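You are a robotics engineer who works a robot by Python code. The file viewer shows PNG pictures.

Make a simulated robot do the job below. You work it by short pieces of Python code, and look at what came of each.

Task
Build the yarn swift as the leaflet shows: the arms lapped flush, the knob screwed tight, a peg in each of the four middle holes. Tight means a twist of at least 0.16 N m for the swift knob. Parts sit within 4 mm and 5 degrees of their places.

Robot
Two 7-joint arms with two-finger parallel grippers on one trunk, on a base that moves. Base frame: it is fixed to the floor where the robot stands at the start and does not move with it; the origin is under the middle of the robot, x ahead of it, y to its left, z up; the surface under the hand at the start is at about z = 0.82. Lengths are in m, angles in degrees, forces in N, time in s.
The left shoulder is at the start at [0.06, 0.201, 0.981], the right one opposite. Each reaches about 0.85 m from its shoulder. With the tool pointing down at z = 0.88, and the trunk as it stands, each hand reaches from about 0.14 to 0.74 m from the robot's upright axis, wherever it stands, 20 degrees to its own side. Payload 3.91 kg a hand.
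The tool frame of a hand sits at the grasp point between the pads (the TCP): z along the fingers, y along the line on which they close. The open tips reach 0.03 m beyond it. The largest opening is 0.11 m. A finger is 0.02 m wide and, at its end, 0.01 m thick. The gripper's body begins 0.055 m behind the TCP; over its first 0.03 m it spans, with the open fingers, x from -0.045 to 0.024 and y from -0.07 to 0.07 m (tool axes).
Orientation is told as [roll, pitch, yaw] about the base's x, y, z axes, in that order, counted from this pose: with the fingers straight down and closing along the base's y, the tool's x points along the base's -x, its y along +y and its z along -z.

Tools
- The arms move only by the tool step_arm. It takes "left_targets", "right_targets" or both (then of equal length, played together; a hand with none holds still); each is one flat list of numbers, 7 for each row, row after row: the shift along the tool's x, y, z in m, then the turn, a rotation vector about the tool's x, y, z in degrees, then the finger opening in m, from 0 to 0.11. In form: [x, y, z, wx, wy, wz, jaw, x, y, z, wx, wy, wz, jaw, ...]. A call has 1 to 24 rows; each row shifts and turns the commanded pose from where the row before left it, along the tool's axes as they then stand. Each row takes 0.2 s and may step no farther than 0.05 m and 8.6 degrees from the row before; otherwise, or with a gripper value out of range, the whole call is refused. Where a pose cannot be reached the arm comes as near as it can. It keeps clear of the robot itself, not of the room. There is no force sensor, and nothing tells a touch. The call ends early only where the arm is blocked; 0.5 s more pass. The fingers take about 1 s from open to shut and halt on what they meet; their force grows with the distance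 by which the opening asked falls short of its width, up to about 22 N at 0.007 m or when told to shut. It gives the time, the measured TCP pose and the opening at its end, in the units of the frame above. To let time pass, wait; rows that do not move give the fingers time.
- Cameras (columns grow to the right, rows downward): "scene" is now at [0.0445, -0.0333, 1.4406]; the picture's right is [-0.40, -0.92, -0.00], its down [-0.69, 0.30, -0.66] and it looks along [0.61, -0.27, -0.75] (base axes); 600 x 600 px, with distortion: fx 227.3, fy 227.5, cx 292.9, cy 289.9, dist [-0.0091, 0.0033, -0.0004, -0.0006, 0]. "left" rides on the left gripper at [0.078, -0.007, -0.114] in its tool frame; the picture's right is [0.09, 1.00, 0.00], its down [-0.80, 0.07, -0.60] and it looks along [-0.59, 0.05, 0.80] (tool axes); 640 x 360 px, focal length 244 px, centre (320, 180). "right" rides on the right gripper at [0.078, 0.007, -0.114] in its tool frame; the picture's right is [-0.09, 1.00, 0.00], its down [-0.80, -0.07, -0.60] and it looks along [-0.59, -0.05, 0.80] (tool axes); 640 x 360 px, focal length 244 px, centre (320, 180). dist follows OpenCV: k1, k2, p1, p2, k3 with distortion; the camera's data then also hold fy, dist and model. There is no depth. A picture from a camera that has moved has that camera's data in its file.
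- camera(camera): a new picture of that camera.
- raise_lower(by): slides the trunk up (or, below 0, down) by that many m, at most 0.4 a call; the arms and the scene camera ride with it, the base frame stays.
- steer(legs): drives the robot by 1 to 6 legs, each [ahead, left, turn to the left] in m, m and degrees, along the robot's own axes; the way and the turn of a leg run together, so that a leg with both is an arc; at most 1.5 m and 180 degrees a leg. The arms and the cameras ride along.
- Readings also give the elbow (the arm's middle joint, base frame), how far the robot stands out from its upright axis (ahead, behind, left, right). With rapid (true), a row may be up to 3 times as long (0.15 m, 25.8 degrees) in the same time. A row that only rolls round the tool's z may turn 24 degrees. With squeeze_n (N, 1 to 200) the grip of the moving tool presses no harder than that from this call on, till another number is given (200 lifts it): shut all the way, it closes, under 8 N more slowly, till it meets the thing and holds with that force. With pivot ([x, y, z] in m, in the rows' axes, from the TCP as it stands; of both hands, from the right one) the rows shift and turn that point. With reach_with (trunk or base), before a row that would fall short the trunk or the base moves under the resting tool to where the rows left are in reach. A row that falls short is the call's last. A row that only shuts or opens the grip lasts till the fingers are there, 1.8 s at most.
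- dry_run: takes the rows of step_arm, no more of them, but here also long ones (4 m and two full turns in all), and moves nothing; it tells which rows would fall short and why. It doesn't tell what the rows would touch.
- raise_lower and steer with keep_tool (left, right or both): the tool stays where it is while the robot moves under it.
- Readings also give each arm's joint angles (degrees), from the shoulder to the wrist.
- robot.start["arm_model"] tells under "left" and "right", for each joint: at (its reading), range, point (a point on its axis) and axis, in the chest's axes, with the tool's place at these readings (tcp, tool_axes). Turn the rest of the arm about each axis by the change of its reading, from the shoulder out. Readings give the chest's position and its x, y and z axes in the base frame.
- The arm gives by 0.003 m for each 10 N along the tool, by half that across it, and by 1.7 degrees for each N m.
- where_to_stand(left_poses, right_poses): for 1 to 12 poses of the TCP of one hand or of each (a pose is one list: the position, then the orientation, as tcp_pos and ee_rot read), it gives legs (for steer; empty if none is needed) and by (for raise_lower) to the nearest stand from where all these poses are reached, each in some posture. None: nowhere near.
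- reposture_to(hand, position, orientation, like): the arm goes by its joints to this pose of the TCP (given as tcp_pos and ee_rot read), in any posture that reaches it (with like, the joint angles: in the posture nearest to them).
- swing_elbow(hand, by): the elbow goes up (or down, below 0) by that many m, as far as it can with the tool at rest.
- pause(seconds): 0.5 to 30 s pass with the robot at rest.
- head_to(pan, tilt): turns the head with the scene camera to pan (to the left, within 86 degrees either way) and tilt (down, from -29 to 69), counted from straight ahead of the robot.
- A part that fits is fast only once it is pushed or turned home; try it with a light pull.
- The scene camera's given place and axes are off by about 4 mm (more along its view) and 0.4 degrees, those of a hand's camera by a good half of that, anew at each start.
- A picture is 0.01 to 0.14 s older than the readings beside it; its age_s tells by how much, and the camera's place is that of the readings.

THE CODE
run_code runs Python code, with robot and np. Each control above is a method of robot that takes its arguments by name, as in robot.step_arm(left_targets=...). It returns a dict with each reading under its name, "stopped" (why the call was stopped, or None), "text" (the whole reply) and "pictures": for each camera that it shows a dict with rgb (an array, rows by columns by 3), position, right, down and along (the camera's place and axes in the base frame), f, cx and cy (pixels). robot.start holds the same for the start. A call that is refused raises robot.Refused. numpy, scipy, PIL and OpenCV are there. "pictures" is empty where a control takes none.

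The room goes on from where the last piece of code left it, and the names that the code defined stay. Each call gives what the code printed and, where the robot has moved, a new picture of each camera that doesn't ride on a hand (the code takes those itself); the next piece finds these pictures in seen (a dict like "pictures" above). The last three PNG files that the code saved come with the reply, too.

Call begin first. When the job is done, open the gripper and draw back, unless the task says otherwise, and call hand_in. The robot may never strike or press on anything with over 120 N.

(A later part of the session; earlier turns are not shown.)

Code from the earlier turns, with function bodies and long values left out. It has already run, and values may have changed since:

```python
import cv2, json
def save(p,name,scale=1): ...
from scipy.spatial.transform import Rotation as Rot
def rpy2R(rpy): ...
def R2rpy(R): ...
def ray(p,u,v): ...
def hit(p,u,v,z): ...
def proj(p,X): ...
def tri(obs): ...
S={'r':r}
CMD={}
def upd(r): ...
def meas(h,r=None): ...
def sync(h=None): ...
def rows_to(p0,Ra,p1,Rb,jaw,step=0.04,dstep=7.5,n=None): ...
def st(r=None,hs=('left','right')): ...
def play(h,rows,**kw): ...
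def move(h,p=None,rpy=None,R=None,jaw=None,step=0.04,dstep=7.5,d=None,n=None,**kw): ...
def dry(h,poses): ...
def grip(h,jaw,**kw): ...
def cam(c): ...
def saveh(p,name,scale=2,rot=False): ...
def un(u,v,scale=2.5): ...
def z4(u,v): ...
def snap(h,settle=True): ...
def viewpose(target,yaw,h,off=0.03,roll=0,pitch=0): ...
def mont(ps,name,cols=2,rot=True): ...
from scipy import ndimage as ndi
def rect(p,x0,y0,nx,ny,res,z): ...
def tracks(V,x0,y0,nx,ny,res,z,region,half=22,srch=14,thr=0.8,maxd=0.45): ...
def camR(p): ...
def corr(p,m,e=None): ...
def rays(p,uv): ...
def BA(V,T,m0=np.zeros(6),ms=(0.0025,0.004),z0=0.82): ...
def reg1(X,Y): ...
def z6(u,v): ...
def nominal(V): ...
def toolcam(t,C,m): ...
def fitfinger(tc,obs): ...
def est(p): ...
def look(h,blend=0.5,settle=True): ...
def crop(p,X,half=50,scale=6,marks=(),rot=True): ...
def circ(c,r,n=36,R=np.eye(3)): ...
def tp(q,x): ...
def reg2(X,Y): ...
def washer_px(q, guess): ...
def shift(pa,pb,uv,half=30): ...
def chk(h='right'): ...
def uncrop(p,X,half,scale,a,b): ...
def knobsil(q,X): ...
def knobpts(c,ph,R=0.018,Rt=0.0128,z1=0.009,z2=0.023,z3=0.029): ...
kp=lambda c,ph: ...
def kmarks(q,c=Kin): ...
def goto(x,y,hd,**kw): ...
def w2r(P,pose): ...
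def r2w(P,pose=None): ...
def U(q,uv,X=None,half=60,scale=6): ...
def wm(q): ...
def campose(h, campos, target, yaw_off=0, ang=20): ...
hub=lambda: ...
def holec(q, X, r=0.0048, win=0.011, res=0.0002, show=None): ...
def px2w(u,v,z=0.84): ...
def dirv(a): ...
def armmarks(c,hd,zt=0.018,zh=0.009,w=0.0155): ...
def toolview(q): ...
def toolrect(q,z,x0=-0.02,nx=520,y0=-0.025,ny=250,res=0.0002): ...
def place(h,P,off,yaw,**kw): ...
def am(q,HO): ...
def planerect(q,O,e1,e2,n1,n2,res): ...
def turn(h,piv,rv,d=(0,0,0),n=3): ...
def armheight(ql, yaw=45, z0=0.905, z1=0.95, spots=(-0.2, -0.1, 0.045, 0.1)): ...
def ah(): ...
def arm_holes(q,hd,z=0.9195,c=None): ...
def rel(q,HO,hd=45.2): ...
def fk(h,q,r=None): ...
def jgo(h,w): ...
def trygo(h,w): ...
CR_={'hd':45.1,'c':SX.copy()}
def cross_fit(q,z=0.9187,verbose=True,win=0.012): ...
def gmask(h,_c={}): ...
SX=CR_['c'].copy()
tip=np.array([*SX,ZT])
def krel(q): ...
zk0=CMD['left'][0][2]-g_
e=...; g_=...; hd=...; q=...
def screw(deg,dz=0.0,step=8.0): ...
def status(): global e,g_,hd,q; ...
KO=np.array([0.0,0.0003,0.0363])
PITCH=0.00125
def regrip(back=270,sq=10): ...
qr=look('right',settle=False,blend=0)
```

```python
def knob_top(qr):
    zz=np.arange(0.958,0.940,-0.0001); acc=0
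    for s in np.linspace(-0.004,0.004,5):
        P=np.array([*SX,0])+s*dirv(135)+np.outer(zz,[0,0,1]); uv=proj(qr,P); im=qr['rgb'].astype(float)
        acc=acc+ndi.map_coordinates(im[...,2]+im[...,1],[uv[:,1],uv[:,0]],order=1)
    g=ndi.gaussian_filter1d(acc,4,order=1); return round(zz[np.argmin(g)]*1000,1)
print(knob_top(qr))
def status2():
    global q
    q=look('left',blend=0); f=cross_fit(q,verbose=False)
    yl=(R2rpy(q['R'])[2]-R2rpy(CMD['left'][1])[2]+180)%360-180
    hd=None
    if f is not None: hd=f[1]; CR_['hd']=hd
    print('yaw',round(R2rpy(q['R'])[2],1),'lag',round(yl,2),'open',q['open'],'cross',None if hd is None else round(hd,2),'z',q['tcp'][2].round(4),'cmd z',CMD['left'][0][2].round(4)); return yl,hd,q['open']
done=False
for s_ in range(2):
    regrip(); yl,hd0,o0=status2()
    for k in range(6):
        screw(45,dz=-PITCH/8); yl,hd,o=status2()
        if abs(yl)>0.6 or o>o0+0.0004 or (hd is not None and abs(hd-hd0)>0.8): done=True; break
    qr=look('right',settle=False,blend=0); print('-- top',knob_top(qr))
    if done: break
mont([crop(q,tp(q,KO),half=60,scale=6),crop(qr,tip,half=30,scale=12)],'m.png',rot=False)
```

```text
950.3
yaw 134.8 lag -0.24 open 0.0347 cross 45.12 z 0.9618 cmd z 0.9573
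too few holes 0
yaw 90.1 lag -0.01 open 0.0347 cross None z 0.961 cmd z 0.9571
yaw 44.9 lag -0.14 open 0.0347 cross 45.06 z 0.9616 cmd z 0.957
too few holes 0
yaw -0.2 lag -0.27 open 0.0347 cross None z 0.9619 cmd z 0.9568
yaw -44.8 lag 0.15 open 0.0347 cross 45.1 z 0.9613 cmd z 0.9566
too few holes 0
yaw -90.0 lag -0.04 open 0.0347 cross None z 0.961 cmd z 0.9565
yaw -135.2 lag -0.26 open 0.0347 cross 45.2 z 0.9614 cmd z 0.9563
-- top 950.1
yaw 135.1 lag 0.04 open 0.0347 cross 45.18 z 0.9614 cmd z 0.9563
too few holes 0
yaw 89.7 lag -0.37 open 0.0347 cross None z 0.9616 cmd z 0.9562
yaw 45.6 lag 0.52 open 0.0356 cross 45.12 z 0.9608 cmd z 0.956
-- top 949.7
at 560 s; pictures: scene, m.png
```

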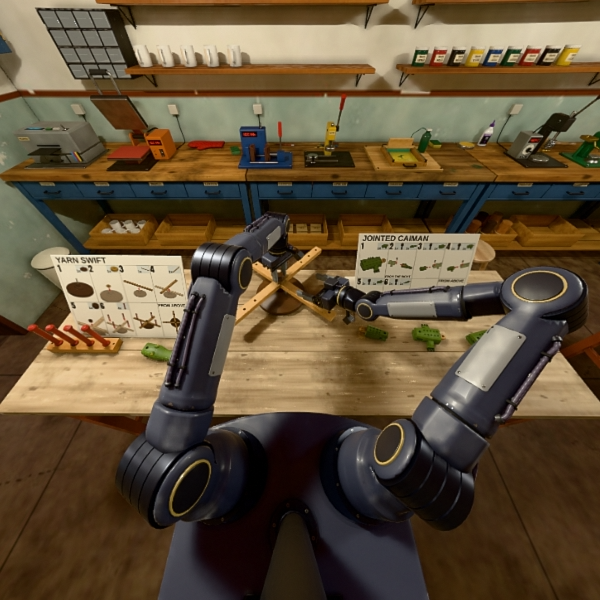

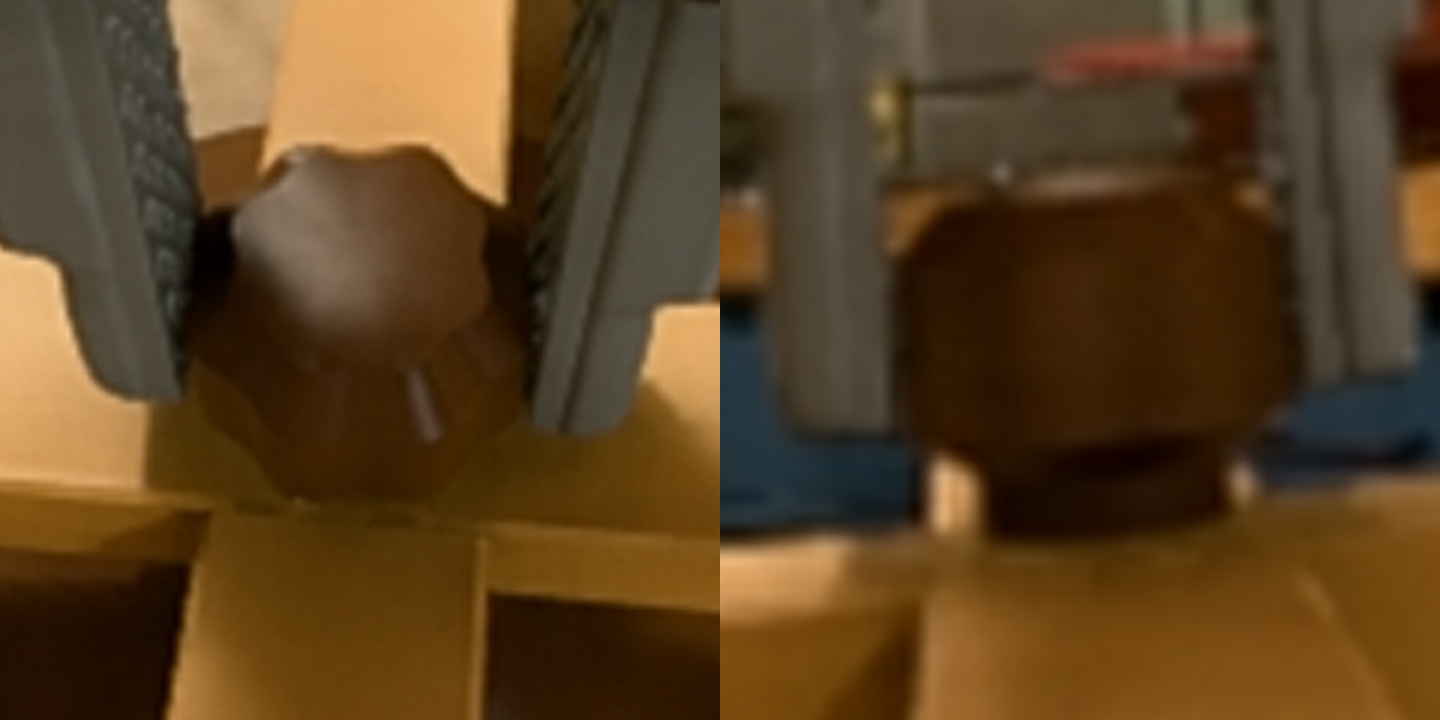

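```python
def ktop(q,z=0.9465,n=260,res=0.0002):
    f=cross_fit(q,verbose=False); c=f[0]; qq=dict(q); qq.pop('hand')
    im=rect(qq,c[0]-n*res/2,c[1]-n*res/2,n,n,res,z+(f[2]-0.9187))[0]
    return np.clip(255*(im/255.)**0.6,0,255).astype(np.uint8),f
KT=[q]
for k in range(3):
    screw(3); yl,hd,o=status2(); KT.append(q)
mont([cv2.resize(ktop(x)[0],None,fx=1.6,fy=1.6,interpolation=cv2.INTER_CUBIC) for x in KT],'m.png',cols=4,rot=False)
```

```text
yaw 42.3 lag 0.27 open 0.0361 cross 45.14 z 0.9616 cmd z 0.956
yaw 39.4 lag 0.37 open 0.037 cross 45.09 z 0.9616 cmd z 0.956
yaw 36.3 lag 0.27 open 0.0372 cross 45.13 z 0.9614 cmd z 0.956
at 565 s; pictures: scene, m.png
```

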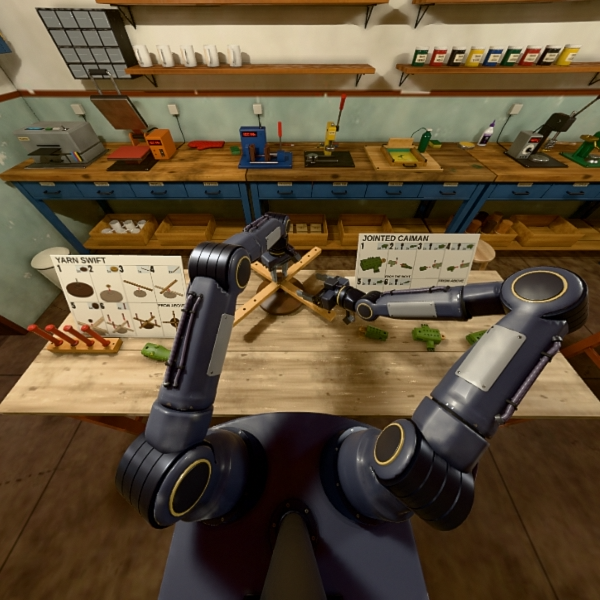

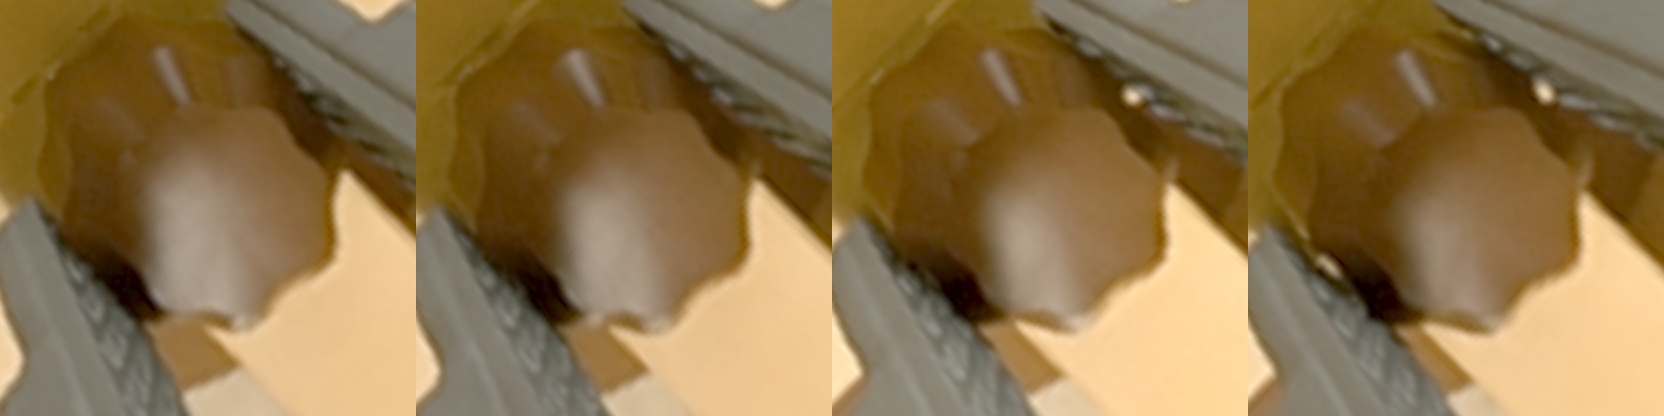

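```python
grip('left',0.05); yl,hd,o=status2()
turn('left',KO,[0,0,-17],n=3); turn('left',KO,[0,0,3.5],n=1); yl,hd,o=status2(); K0=q
grip('left',0.04,squeeze_n=16); grip('left',0.0); yl,hd0,o0=status2(); KT=[q]
for k in range(7):
    screw(2); yl,hd,o=status2(); KT.append(q)
    if o>o0+0.0012 or abs(hd-hd0)>1.5: break
mont([cv2.resize(ktop(x)[0],None,fx=1.4,fy=1.4,interpolation=cv2.INTER_CUBIC) for x in KT],'m.png',cols=4,rot=False)
```

```text
yaw 35.9 lag -0.17 open 0.0504 cross 45.15 z 0.9621 cmd z 0.956
yaw 49.4 lag -0.17 open 0.0504 cross 45.18 z 0.9621 cmd z 0.956
yaw 49.4 lag -0.18 open 0.0347 cross 45.15 z 0.9615 cmd z 0.956
yaw 48.2 lag 0.6 open 0.0347 cross 45.17 z 0.9613 cmd z 0.956
yaw 46.1 lag 0.51 open 0.0347 cross 45.13 z 0.9615 cmd z 0.956
yaw 44.0 lag 0.39 open 0.0347 cross 45.07 z 0.9617 cmd z 0.956
yaw 42.1 lag 0.49 open 0.0353 cross 45.07 z 0.9616 cmd z 0.956
yaw 40.2 lag 0.63 open 0.0355 cross 45.05 z 0.9611 cmd z 0.956
yaw 38.3 lag 0.74 open 0.036 cross 45.08 z 0.9612 cmd z 0.956
at 577 s; pictures: scene, m.png
```

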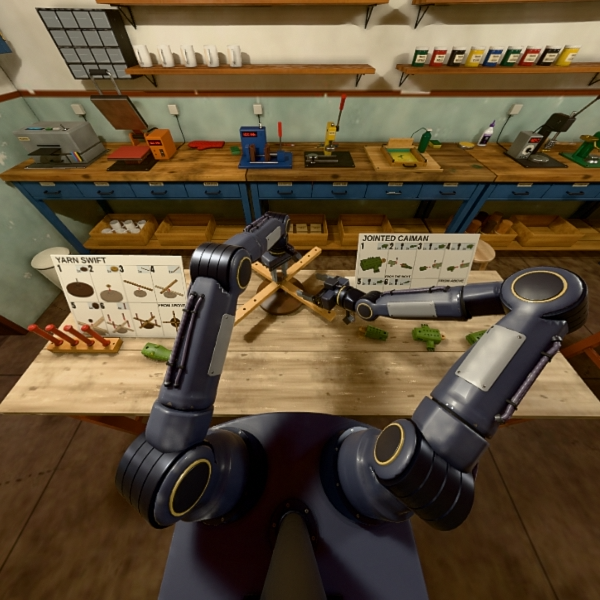

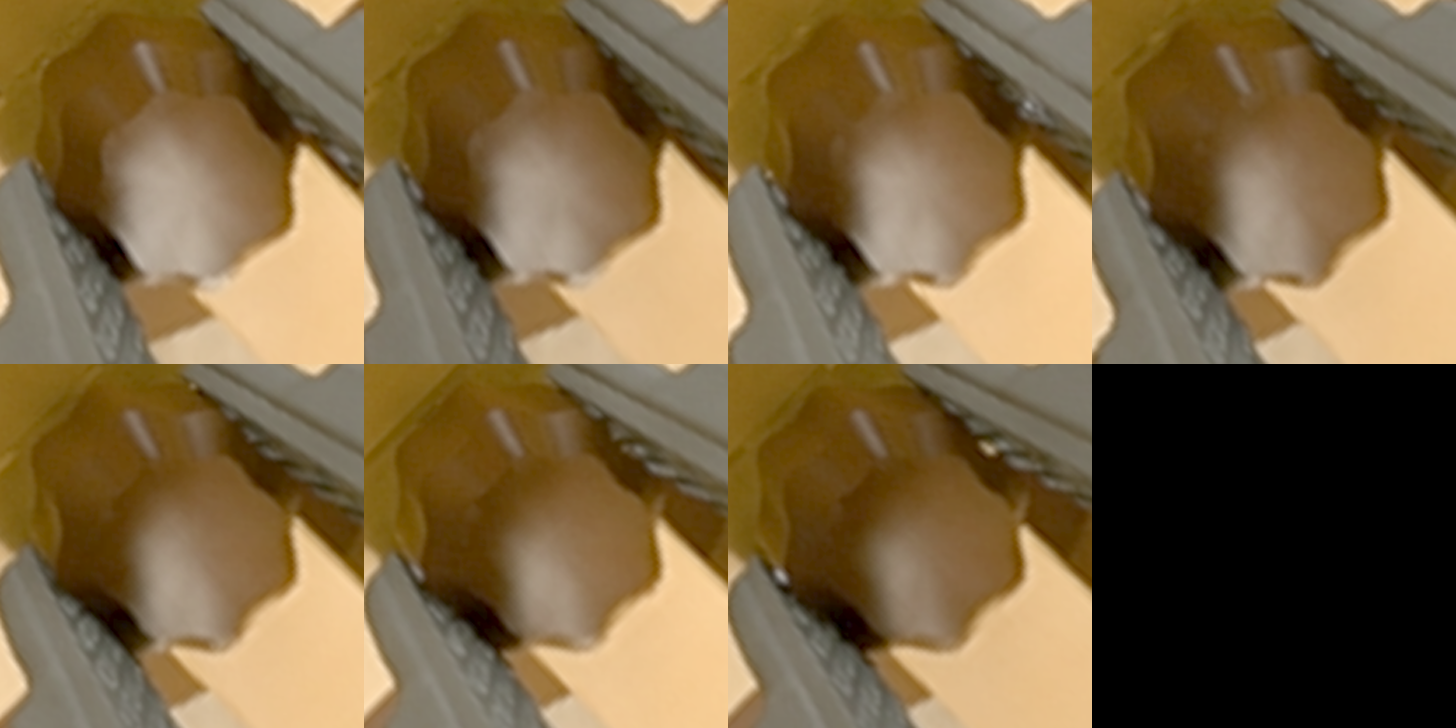

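```python
grip('left',0.055,squeeze_n=200); status2(); sync('left')
move('left',d=[0,0,0.07],step=0.02); q=look('left'); cross_fit(q)
move('left',[0.50,-0.52,1.10],[0,0,10]); move('left',[0.36,-0.42,1.13],[0,0,-4])
move('right',d=0.06*dirv(45)+[0,0,0.0],step=0.02); qr=look('right')
mont([crop(q,tip,half=60,scale=6),crop(qr,tip-[0,0,0.012],half=45,scale=8)],'m.png',rot=False)
print(S['r']['right_joint angles'])
```

```text
yaw 37.4 lag -0.13 open 0.055 cross 45.04 z 0.9613 cmd z 0.956
n 6 centre [ 0.6336 -0.6242] hd 45.09 ztop 0.9191 res 0.23 [22.7, 52.5, 34.3, 106.3, -45.5, -19.1, -17.8]
at 585 s; pictures: scene, m.png
```

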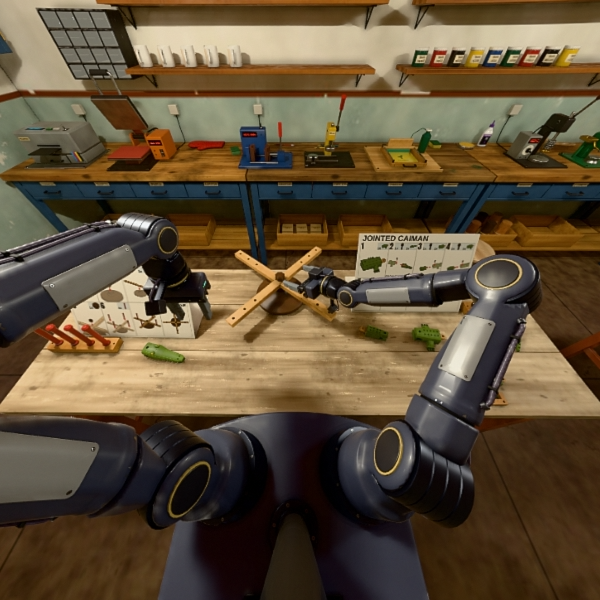

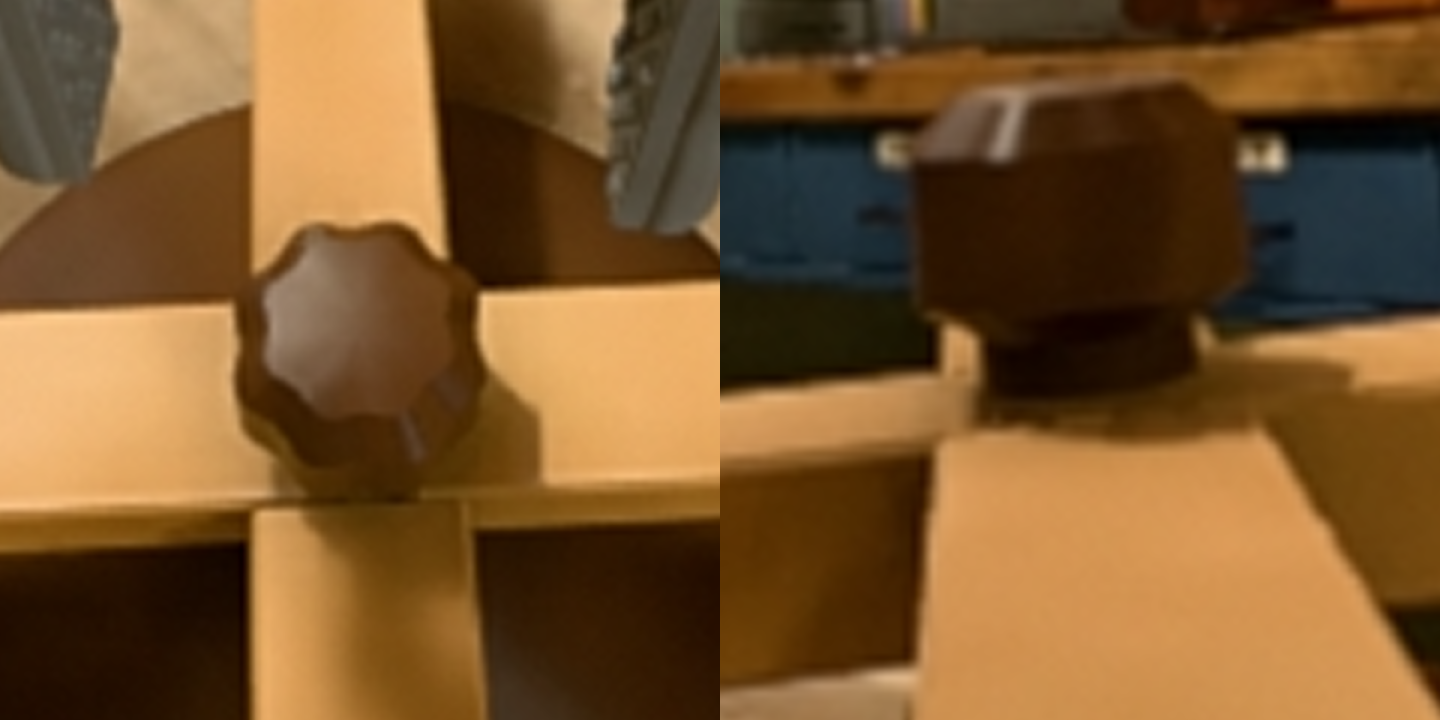

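```python
move('right',[0.50,-0.77,1.05],[0,-45,38],step=0.03); print(S['r']['right_joint angles'])
move('right',[0.46,-0.82,1.10],[0,-15,15],step=0.03); move('left',[0.42,-0.43,1.10],[0,-20,-4]); st()
r=goto(-0.15,-0.62,-4.2)
if not r['stopped']: r=goto(-0.14,-0.17,-4.2)
st()
PV=[]
move('left',[0.40,0.06,1.06],[0,-25,-4]); PV.append(look('left'))
move('left',[0.39,0.06,0.94],[0,-50,-4]); PV.append(look('left'))
print(S['r']['left_joint angles'])
mont(PV,'m.png')
```

```text
[23.5, 27.6, 36.3, 113.3, -35.3, 11.8, -10.6]
left [0.4172, -0.4321, 1.1031] [-0.2, -19.7, -3.9] open 0.055 q [-23.4, 1.1, -15.4, 117.3, -29.4, 47.3, 22.3] | cmd-meas mm [ 2.8  2.1 -3.1]
right [0.4585, -0.819, 1.1009] [-0.3, -15.4, 15.1] open 0.0897 q [5.8, 19.4, 25.4, 100.9, -32.9, 55.9, 13.3] | cmd-meas mm [ 1.5 -1.  -0.9]
None [-0.1532, -0.6255, -4.1] 0.055 0.0897
None [-0.1404, -0.1654, -3.8] 0.055 0.0897
left [0.283, 0.0325, 1.101] [-0.1, -19.8, -3.6] open 0.055 q [-23.4, 1.1, -15.4, 117.4, -29.4, 47.3, 22.2] | cmd-meas mm [0. 0. 0.]
right [0.3285, -0.3527, 1.0995] [-0.2, -15.2, 15.5] open 0.0897 q [5.7, 19.5, 25.4, 100.7, -32.9, 56.1, 13.3] | cmd-meas mm [0. 0. 0.]
[-19.4, 41.1, -39.4, 124.5, -21.2, -34.9, 14.0]
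at 597 s; pictures: scene, m.png
```

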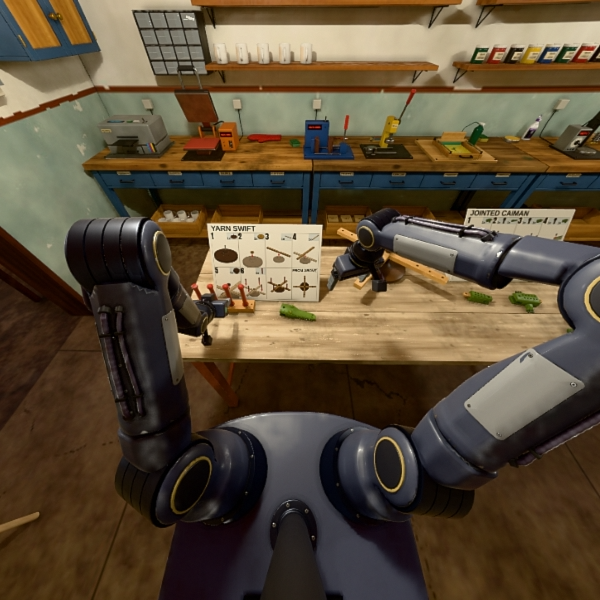

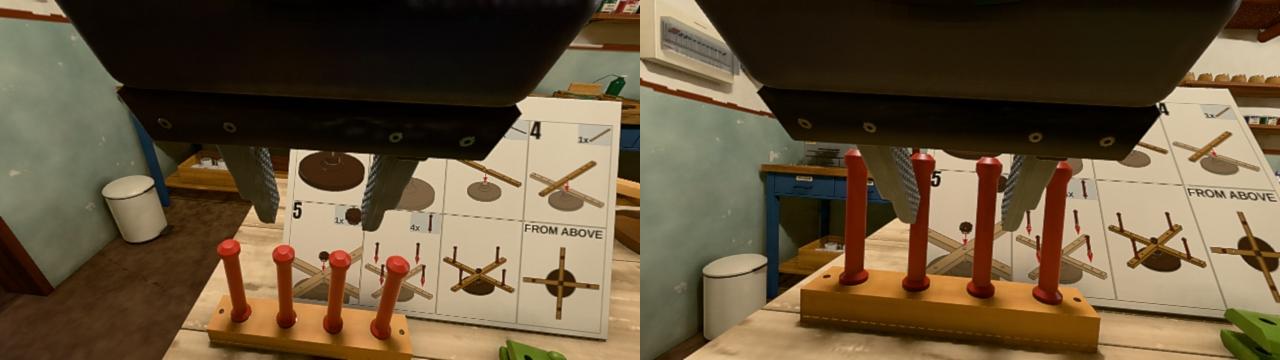

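```python
move('left',[0.42,0.06,1.05],[0,-25,-4]); move('left',[0.47,0.06,1.05],[0,0,-4]); PV.append(look('left')); print(S['r']['left_joint angles'])
Pc=np.array([0.47,0.065,0.90])
mont([crop(PV[1],Pc,half=140,scale=3),crop(PV[2],Pc,half=140,scale=3)],'m.png',rot=False)
save(crop(PV[0],Pc,half=120,scale=4),'l.png')
```

```text
[-2.0, 43.3, -5.9, 61.9, -16.4, 74.7, 1.8]
at 600 s; pictures: scene, m.png, l.png
```

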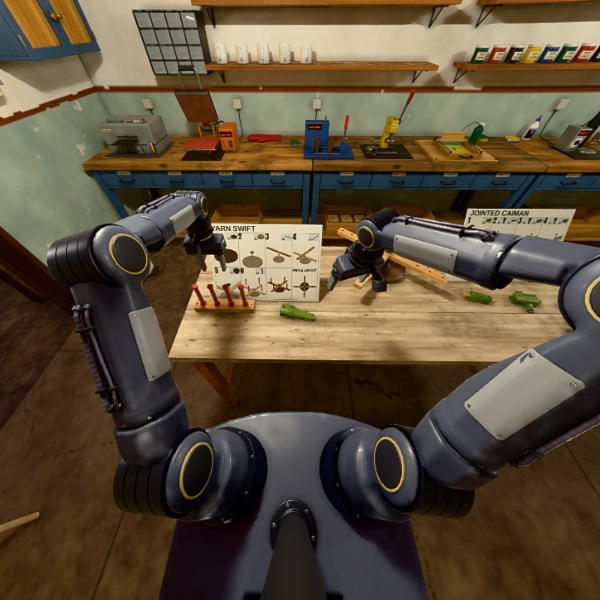

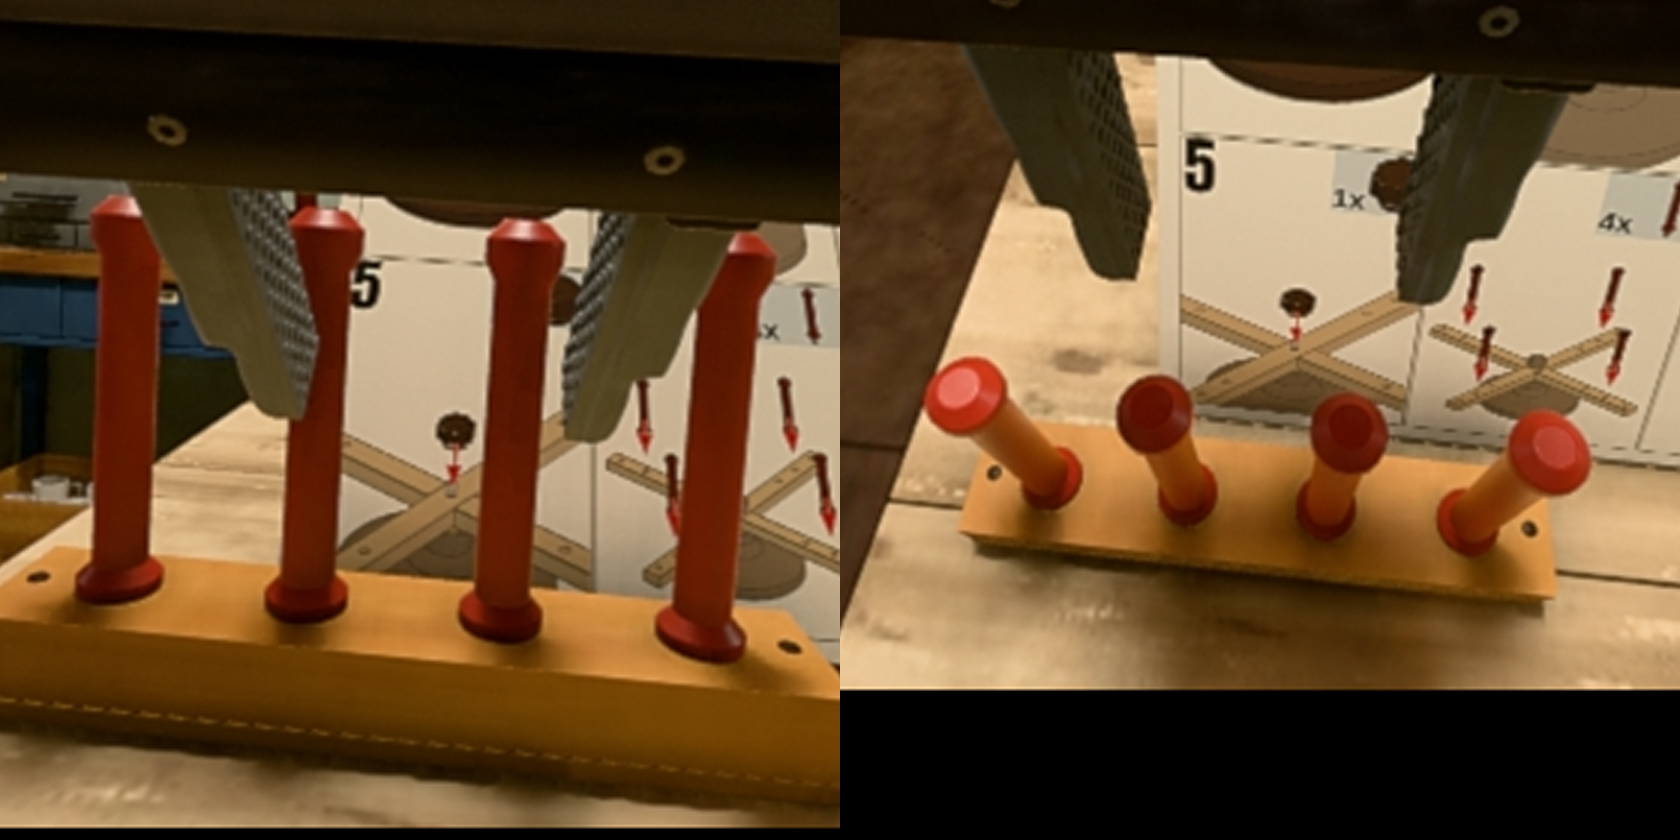

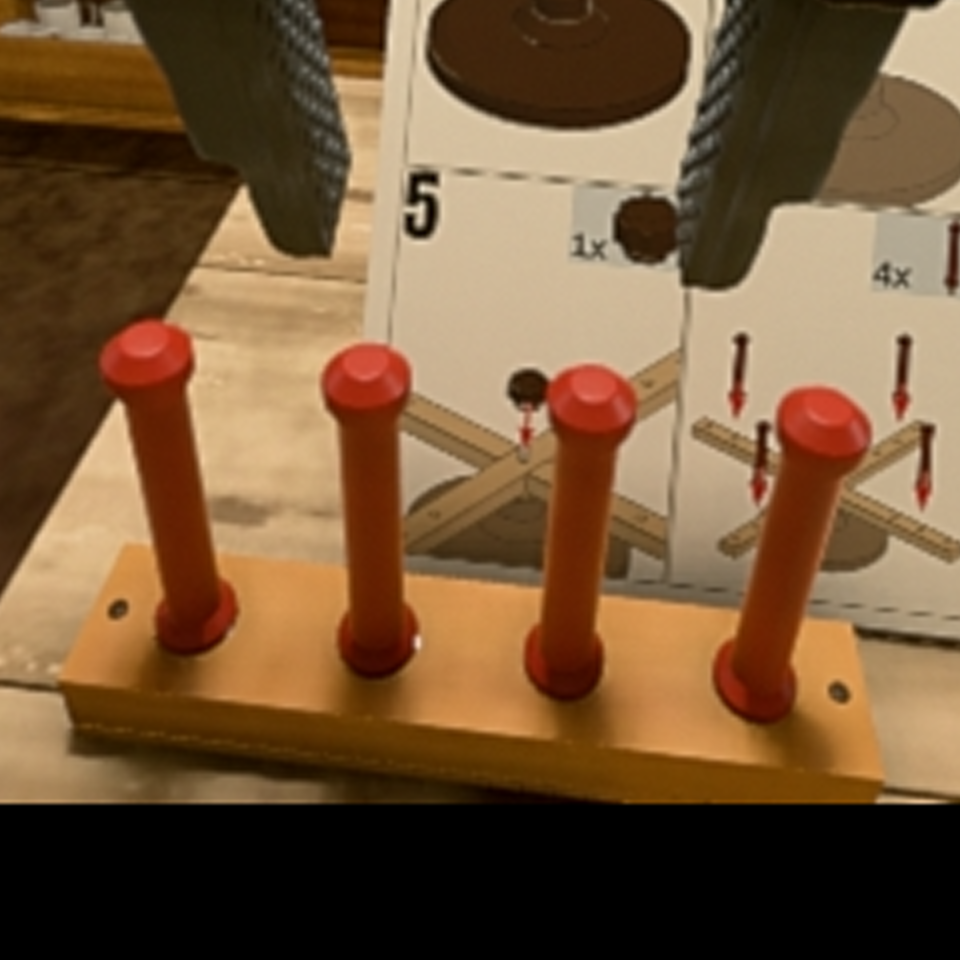

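```python
tops={0:[(146,341),(367,364),(591,385),(825,408)],1:[(120,197),(328,208),(527,220),None],2:[(958-840,387),(1151-840,404),(1351-840,421),(1555-840,440)]}
cols={0:[(196,618),(377,641),(564,662),(755,685)],1:[(119,581),(306,600),(500,619),(701,638)],2:[(1052-840,479),(1188-840,495),(1326-840,509),(1467-840,524)]}
hs_={0:(120,4),1:(140,3),2:(140,3)}
PT=[];PCo=[]
for i in range(4):
    for D,L in ((tops,PT),(cols,PCo)):
        X,res=tri([(PV[k],*uncrop(PV[k],Pc,*hs_[k],*D[k][i])) for k in range(3) if D[k][i]]); L.append(X); print(i,X,res)
print('rack screws',[tri([(PV[k],*uncrop(PV[k],Pc,*hs_[k],*uv)) for k,uv in enumerate(u)])[0] for u in ([(118,608),(38,577),(995-840,472)],[(839,691),(790,647),(1529-840,528)])])
q=PV[1]; 
for nm,a,b in [('shaft',(481,450),(541,450)),('head',(487,243),(565,246)),('collar',(459,616),(542,622))]:
    pts=[]
    for uv in (a,b):
        o,d=ray(q,*uncrop(q,Pc,140,3,*uv)); pts.append(o+d*(PT[2][0]-o[0])/d[0])
    print(nm,np.linalg.norm(pts[0]-pts[1]),pts[0][2])
```

```text
0 [0.4588 0.1485 0.9591] [array([2. , 0.6]), array([-3.7, -1.2]), array([ 1.3, -1.2])]
0 [0.4588 0.1476 0.8496] [array([0.4, 0.6]), array([-0.7, -0.4]), array([ 0.1, -0.5])]
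1 [0.4548 0.0927 0.9596] [array([0.6, 1.5]), array([-0.4, -0.9]), array([-0.3, -1.4])]
1 [0.454  0.0929 0.8494] [array([0.3, 0.6]), array([-0.7, -0.4]), array([ 0.2, -0.4])]
2 [0.4512 0.0385 0.9595] [array([-0.1,  1.7]), array([-0.2, -0.9]), array([ 0.3, -1.5])]
2 [0.4501 0.0383 0.8489] [array([0.4, 0.5]), array([-0.6, -0.3]), array([ 0. , -0.3])]
3 [ 0.4497 -0.0179  0.9543] [array([-0.2,  0. ]), array([0.3, 0. ])]
3 [ 0.4457 -0.0163  0.8488] [array([0.4, 0.7]), array([-0.5, -0.4]), array([-0.1, -0.3])]
rack screws [array([0.4614, 0.1718, 0.8483]), array([ 0.4449, -0.0405,  0.8481])]
shaft 0.01658938623374214 0.8962939867964913
head 0.021219925602847647 0.953311694655411
collar 0.0233672658797519 0.8488185368131478
at 600 s; pictures: none, as the robot has not moved
```

```python
PB=[np.array([0.4586,0.1478,0.848]),np.array([0.4543,0.0929,0.848]),np.array([0.4501,0.0383,0.848]),np.array([0.4458,-0.0165,0.848])]
PIT=-50
def pegmarks(b,R=np.eye(3)):
    return [(circ(b,0.0115,20,R),(0,255,0)),(circ(b+R[:,2]*0.104,0.0105,20,R),(0,255,0))]
def peg_approach(h,i,yaw=-4.3):
    R=rpy2R([0,PIT,yaw]); Gp=PB[i]+[0,0,0.042]-0.010*R[:,2]
    move(h,Gp-0.07*dirv(yaw)+[0,0,0.06],R=R,jaw=0.04); move(h,Gp-0.05*dirv(yaw),R=R,step=0.02); q1=look(h)
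    move(h,Gp-0.02*dirv(yaw),R=R,step=0.012); look(h)
    move(h,Gp,R=R,step=0.008); q2=look(h); print(q2['tcp']-Gp,S['r'][h+'_joint angles'])
    mont([crop(q,PB[i]+[0,0,0.03],half=90,scale=4,marks=pegmarks(PB[i])) for q in (q1,q2)],'m.png',rot=False)
move('left',[0.38,0.01,1.04],[0,-25,-4])
peg_approach('left',3)
```

```text
[-0.0014  0.      0.0011] [-41.3, 69.9, -56.9, 114.1, -22.2, -38.1, 48.7]
at 607 s; pictures: scene, m.png
```

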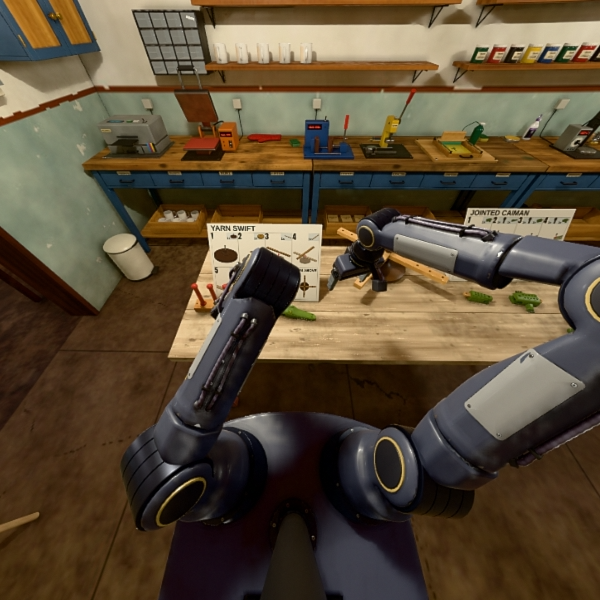

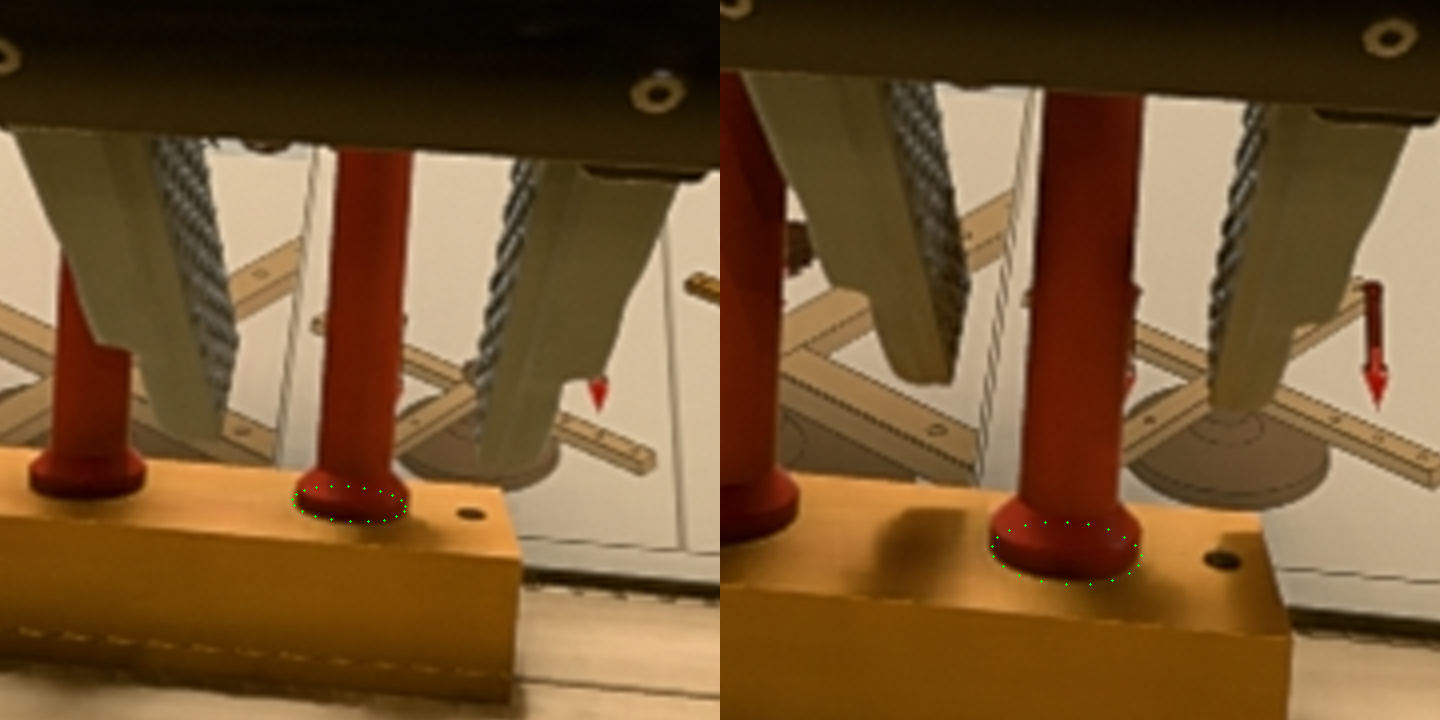

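```python
PEG={}
def peg_take(h,i):
    grip(h,0.024,squeeze_n=200); grip(h,0.0); g1=look(h,blend=0)
    PEG[h]=dict(b=g1['R'].T@(PB[i]-g1['tcp']),ax=g1['R'].T@np.array([0,0,1.]),g1=g1); print(g1['open'],PEG[h]['b'],PEG[h]['ax'])
    move(h,d=[0,0,0.006],step=0.002); g2=look(h,blend=0); print('cmd-meas',CMD[h][0]-g2['tcp'])
    move(h,d=[0,0,0.034],step=0.004); g3=look(h); print(g3['open'],'cmd-meas',CMD[h][0]-g3['tcp'])
    PEG[h]['g3']=g3
    mont([crop(q,tp(q,PEG[h]['b']),half=50,scale=6,marks=pegmarks(tp(q,PEG[h]['b']))) for q in (g1,g2,g3)],'m.png',cols=3,rot=False)
peg_take('left',3)
```

```text
0.0148 [ 0.0316 -0.0002  0.0388] [-0.7656  0.0018 -0.6433]
cmd-meas [0.0011 0.0006 0.0003]
0.0148 cmd-meas [0.0003 0.0006 0.    ]
at 613 s; pictures: scene, m.png
```

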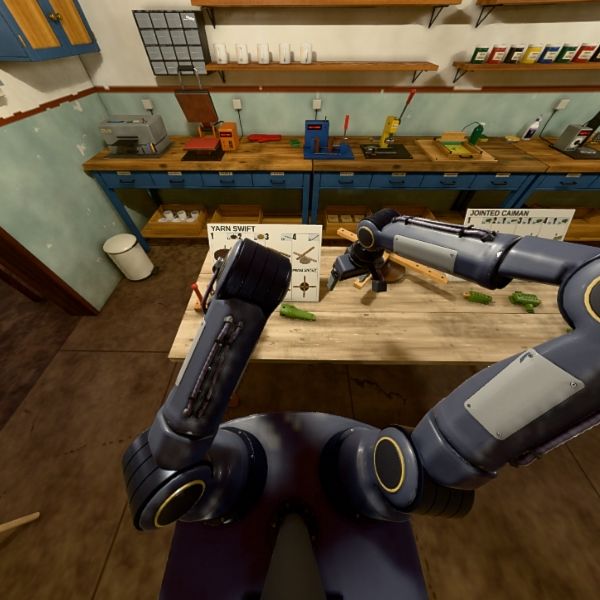

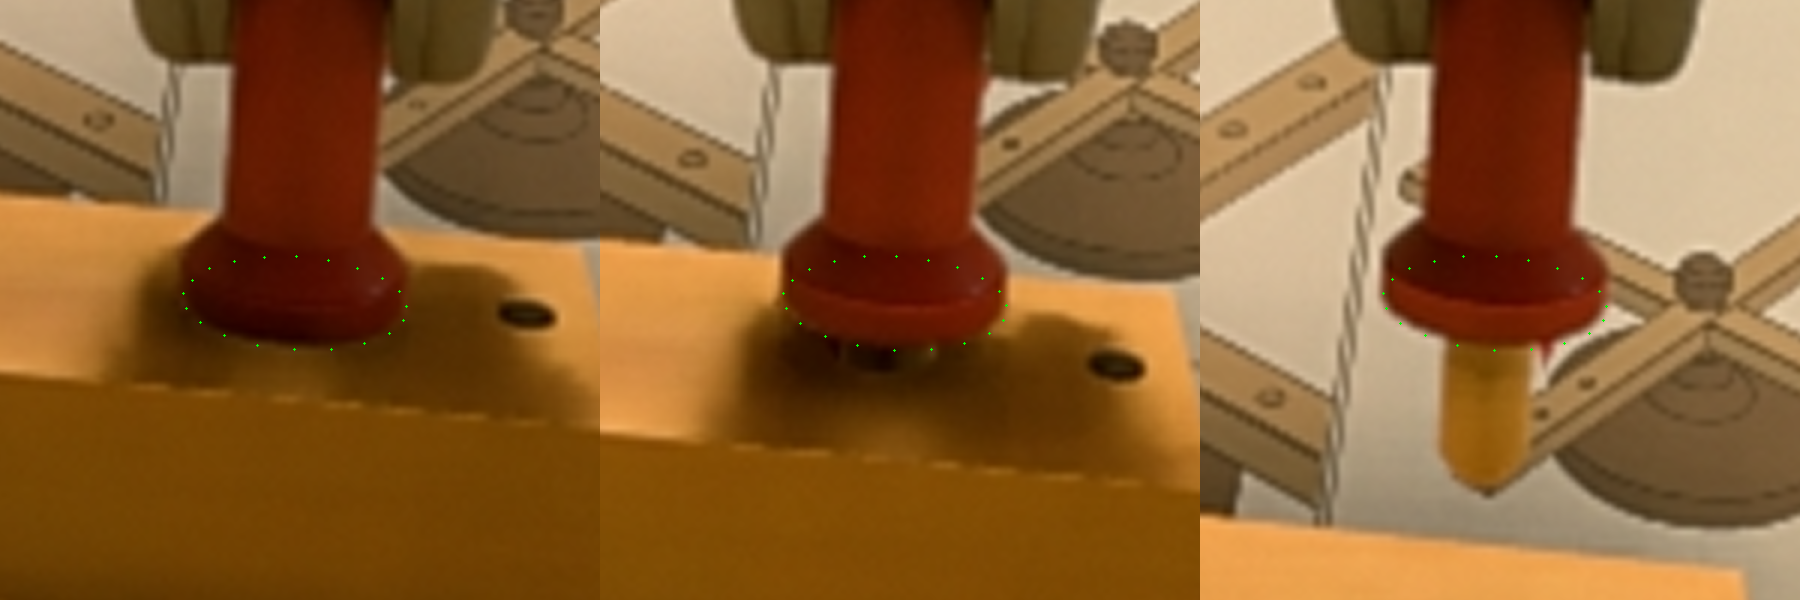

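```python
def pegpose(h,P,yaw,PINL=0.0):
    # tool pose that stands the held peg upright with its collar's underside at P
    R=rpy2R([0,PIT,yaw]); a=R@PEG[h]['ax']; v=np.cross(a,[0,0,1.]); R=Rot.from_rotvec(v).as_matrix()@R
    return np.array(P)-R@PEG[h]['b'],R
def hole_xy(k,r=0.1796): return np.array([*CR_['c'],0.9187])+r*dirv(CR_['hd']+90*k)
CR_['hd']=45.1; CR_['c']=np.array([0.6337,-0.6247])
def carry_to_swift(y=-0.62,x=-0.03):
    move('left',d=[-0.05,0,0.03],step=0.02); move('left',[0.38,0.0,1.03],step=0.025); chk('left')
    r=goto(-0.16,y+0.01,-4.2)
    if not r['stopped']: r=goto(x,y,-4.2)
carry_to_swift()
st()
Hk=hole_xy(0); print(Hk)
P,R=pegpose('left',Hk+[-0.12,0,0.10],-4); move('left',P,R=R,step=0.025); q1=look('left'); print(cross_fit(q1))
P,R=pegpose('left',Hk+[0,0,0.06],-4); move('left',P,R=R,step=0.02); q2=look('left'); print(S['r']['left_joint angles'])
mont([q1,q2],'m.png')
```

```text
left open 0.0148 [0.3788, -0.0005, 1.031]
None [-0.1557, -0.6076, -3.7] 0.0148 0.0897
None [-0.0326, -0.6184, -3.6] 0.0148 0.0897
left [0.4848, -0.4531, 1.0317] [0.1, -49.9, -4.2] open 0.0148 q [-57.9, 40.6, -68.0, 126.4, -38.8, -22.0, 47.6] | cmd-meas mm [0. 0. 0.]
right [0.4343, -0.804, 1.0988] [-0.1, -15.2, 15.5] open 0.0897 q [5.7, 19.5, 25.4, 100.7, -32.8, 56.1, 13.3] | cmd-meas mm [0. 0. 0.]
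[ 0.7605 -0.4975  0.9187]
n 5 centre [ 0.6364 -0.6245] hd 45.04 ztop 0.9187 res 0.23 (array([ 0.6364, -0.6245]), np.float64(45.03598052305325), np.float64(0.9186527906013312))
[-7.9, 56.4, -6.6, 61.2, -45.4, 17.6, 35.3]
at 625 s; pictures: scene, m.png
```

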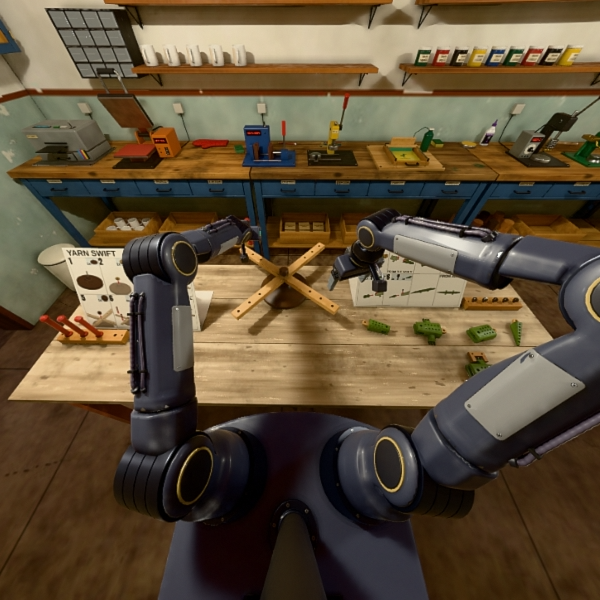

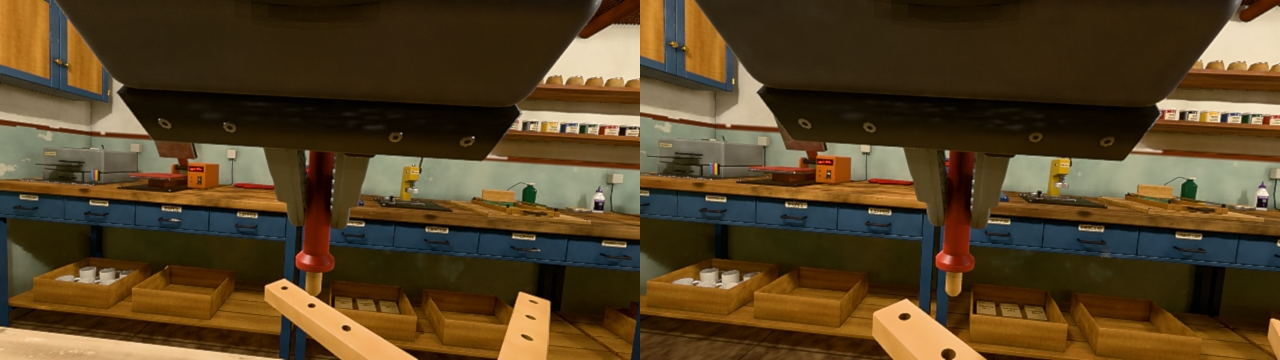

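```python
def survey(h='left',poses=(([0.66,-0.56,1.10],[0,-15,-4]),([0.64,-0.63,1.09],[0,-12,-4]))):
    F=[]
    for p,o in poses:
        move(h,p,o,step=0.03,dstep=6); qq=look(h); f=cross_fit(qq); print()
        if f is not None: F.append(f)
    CR_['c']=np.mean([f[0] for f in F],0); CR_['hd']=float(np.mean([f[1] for f in F])); print(CR_); return qq
survey()
Hk=hole_xy(0)
def peg_rel(h,q,Hk,show=True):
    hh=holec(q,Hk,r=0.0046,win=0.009); B_=tp(q,PEG[h]['b']); ax=q['R']@PEG[h]['ax']; T_=B_-0.018*ax
    if show: print('pin-hole(model) mm',((T_-Hk)*1000).round(1),'hole seen-model',None if hh is None else ((hh[0]-Hk)*1000).round(1),None if hh is None else round(hh[1]*2000,1),'tilt',np.degrees(ax[:2]).round(2))
    return T_,hh
P,R=pegpose('left',Hk+[0,0,0.06],-4); move('left',P,R=R,step=0.025,dstep=6); look('left')
P,R=pegpose('left',Hk+[0,0,0.035],-4); move('left',P,R=R,step=0.01); q1=look('left'); peg_rel('left',q1,Hk)
P,R=pegpose('left',Hk+[0,0,0.025],-4); move('left',P,R=R,step=0.005); q2=look('left'); peg_rel('left',q2,Hk)
def pm(h,q,Hk): 
    B_=tp(q,PEG[h]['b']); return [(circ(Hk,0.0046,12),(0,255,0)),(circ(B_-[0,0,0.018],0.0025,8),(0,160,255)),(circ(B_,0.0115,20),(0,160,255))]
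mont([crop(q,Hk+[0,0,0.012],half=45,scale=8,marks=pm('left',q,Hk)) for q in (q1,q2)],'m.png',rot=False)
```

```text
n 5 centre [ 0.635  -0.6243] hd 45.1 ztop 0.9176 res 0.36 
n 2 centre [ 0.6362 -0.6247] hd 45.08 ztop 0.9184 res 0.0 
{'hd': 45.09142054431162, 'c': array([ 0.6356, -0.6245])}
pin-hole(model) mm [-0.2 -0.2 18.3] hole seen-model [0.8 0.4 0. ] 9.4 tilt [0.16 0.03]
pin-hole(model) mm [-0.2  0.   8.1] hole seen-model [ 1.5 -0.5  0. ] 9.4 tilt [ 0.16 -0.01]
at 635 s; pictures: scene, m.png
```

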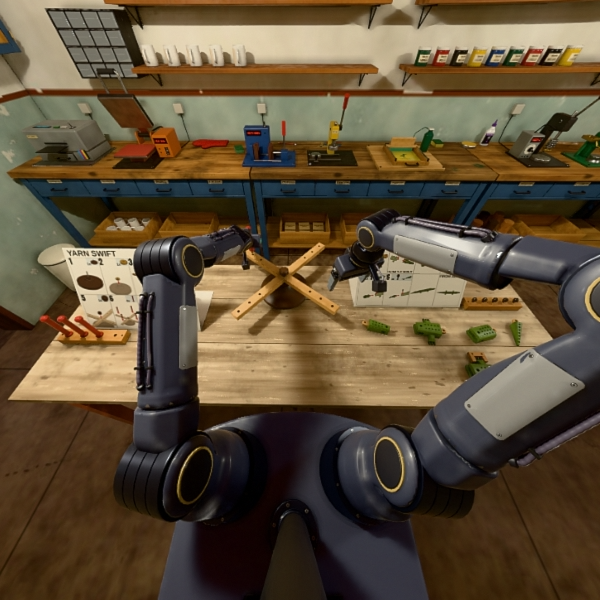

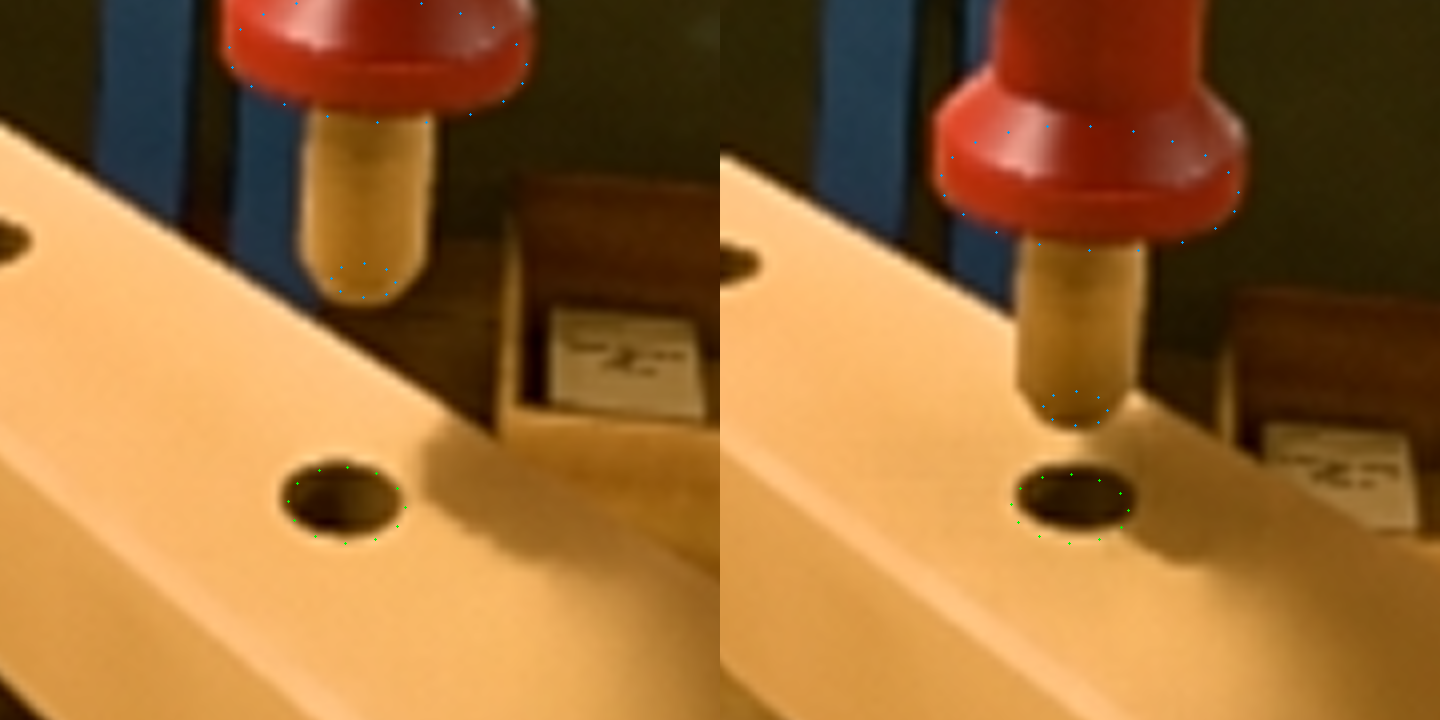

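```python
def outer(q,k):
    X=hole_xy(k,0.2295); h=holec(q,X,r=0.0046,win=0.012)
    return None if h is None else ((h[0]-X)*1000).round(1)[:2]
move('left',d=[0.0003,0,-0.004],n=2); Q=[]
for k in range(6):
    move('left',d=[0,0,-0.002],n=2); q=look('left',blend=0); Q.append(q); T_,_=peg_rel('left',q,Hk,False)
    print(((T_-Hk)*1000).round(1),'cmd-meas',((CMD['left'][0]-q['tcp'])*1000).round(1),'outer hole',outer(q,0))
mont([crop(q,Hk,half=40,scale=6,marks=pm('left',q,Hk)[:1]) for q in Q],'m.png',cols=3,rot=False)
```

```text
[-1.7 -0.2  3.4] cmd-meas [ 1.8  0.2 -1.8] outer hole [ 0.2 -0.1]
[-1.4  1.2 -0.8] cmd-meas [ 1.6 -1.3  0.4] outer hole [-1.5  0.7]
[-1.1  1.  -1.6] cmd-meas [ 1.1 -1.1 -0.8] outer hole [-5.4 -0.6]
[-0.1  0.9 -3.5] cmd-meas [ 0.2 -0.9 -0.9] outer hole [ 7.6 -3.4]
[-0.2  1.3 -5.2] cmd-meas [ 0.3 -1.4 -1.2] outer hole [6.9 1.7]
[-1.1  1.1 -8.1] cmd-meas [ 1.2 -1.1 -0.3] outer hole [  4.1 -12.3]
at 643 s; pictures: scene, m.png
```

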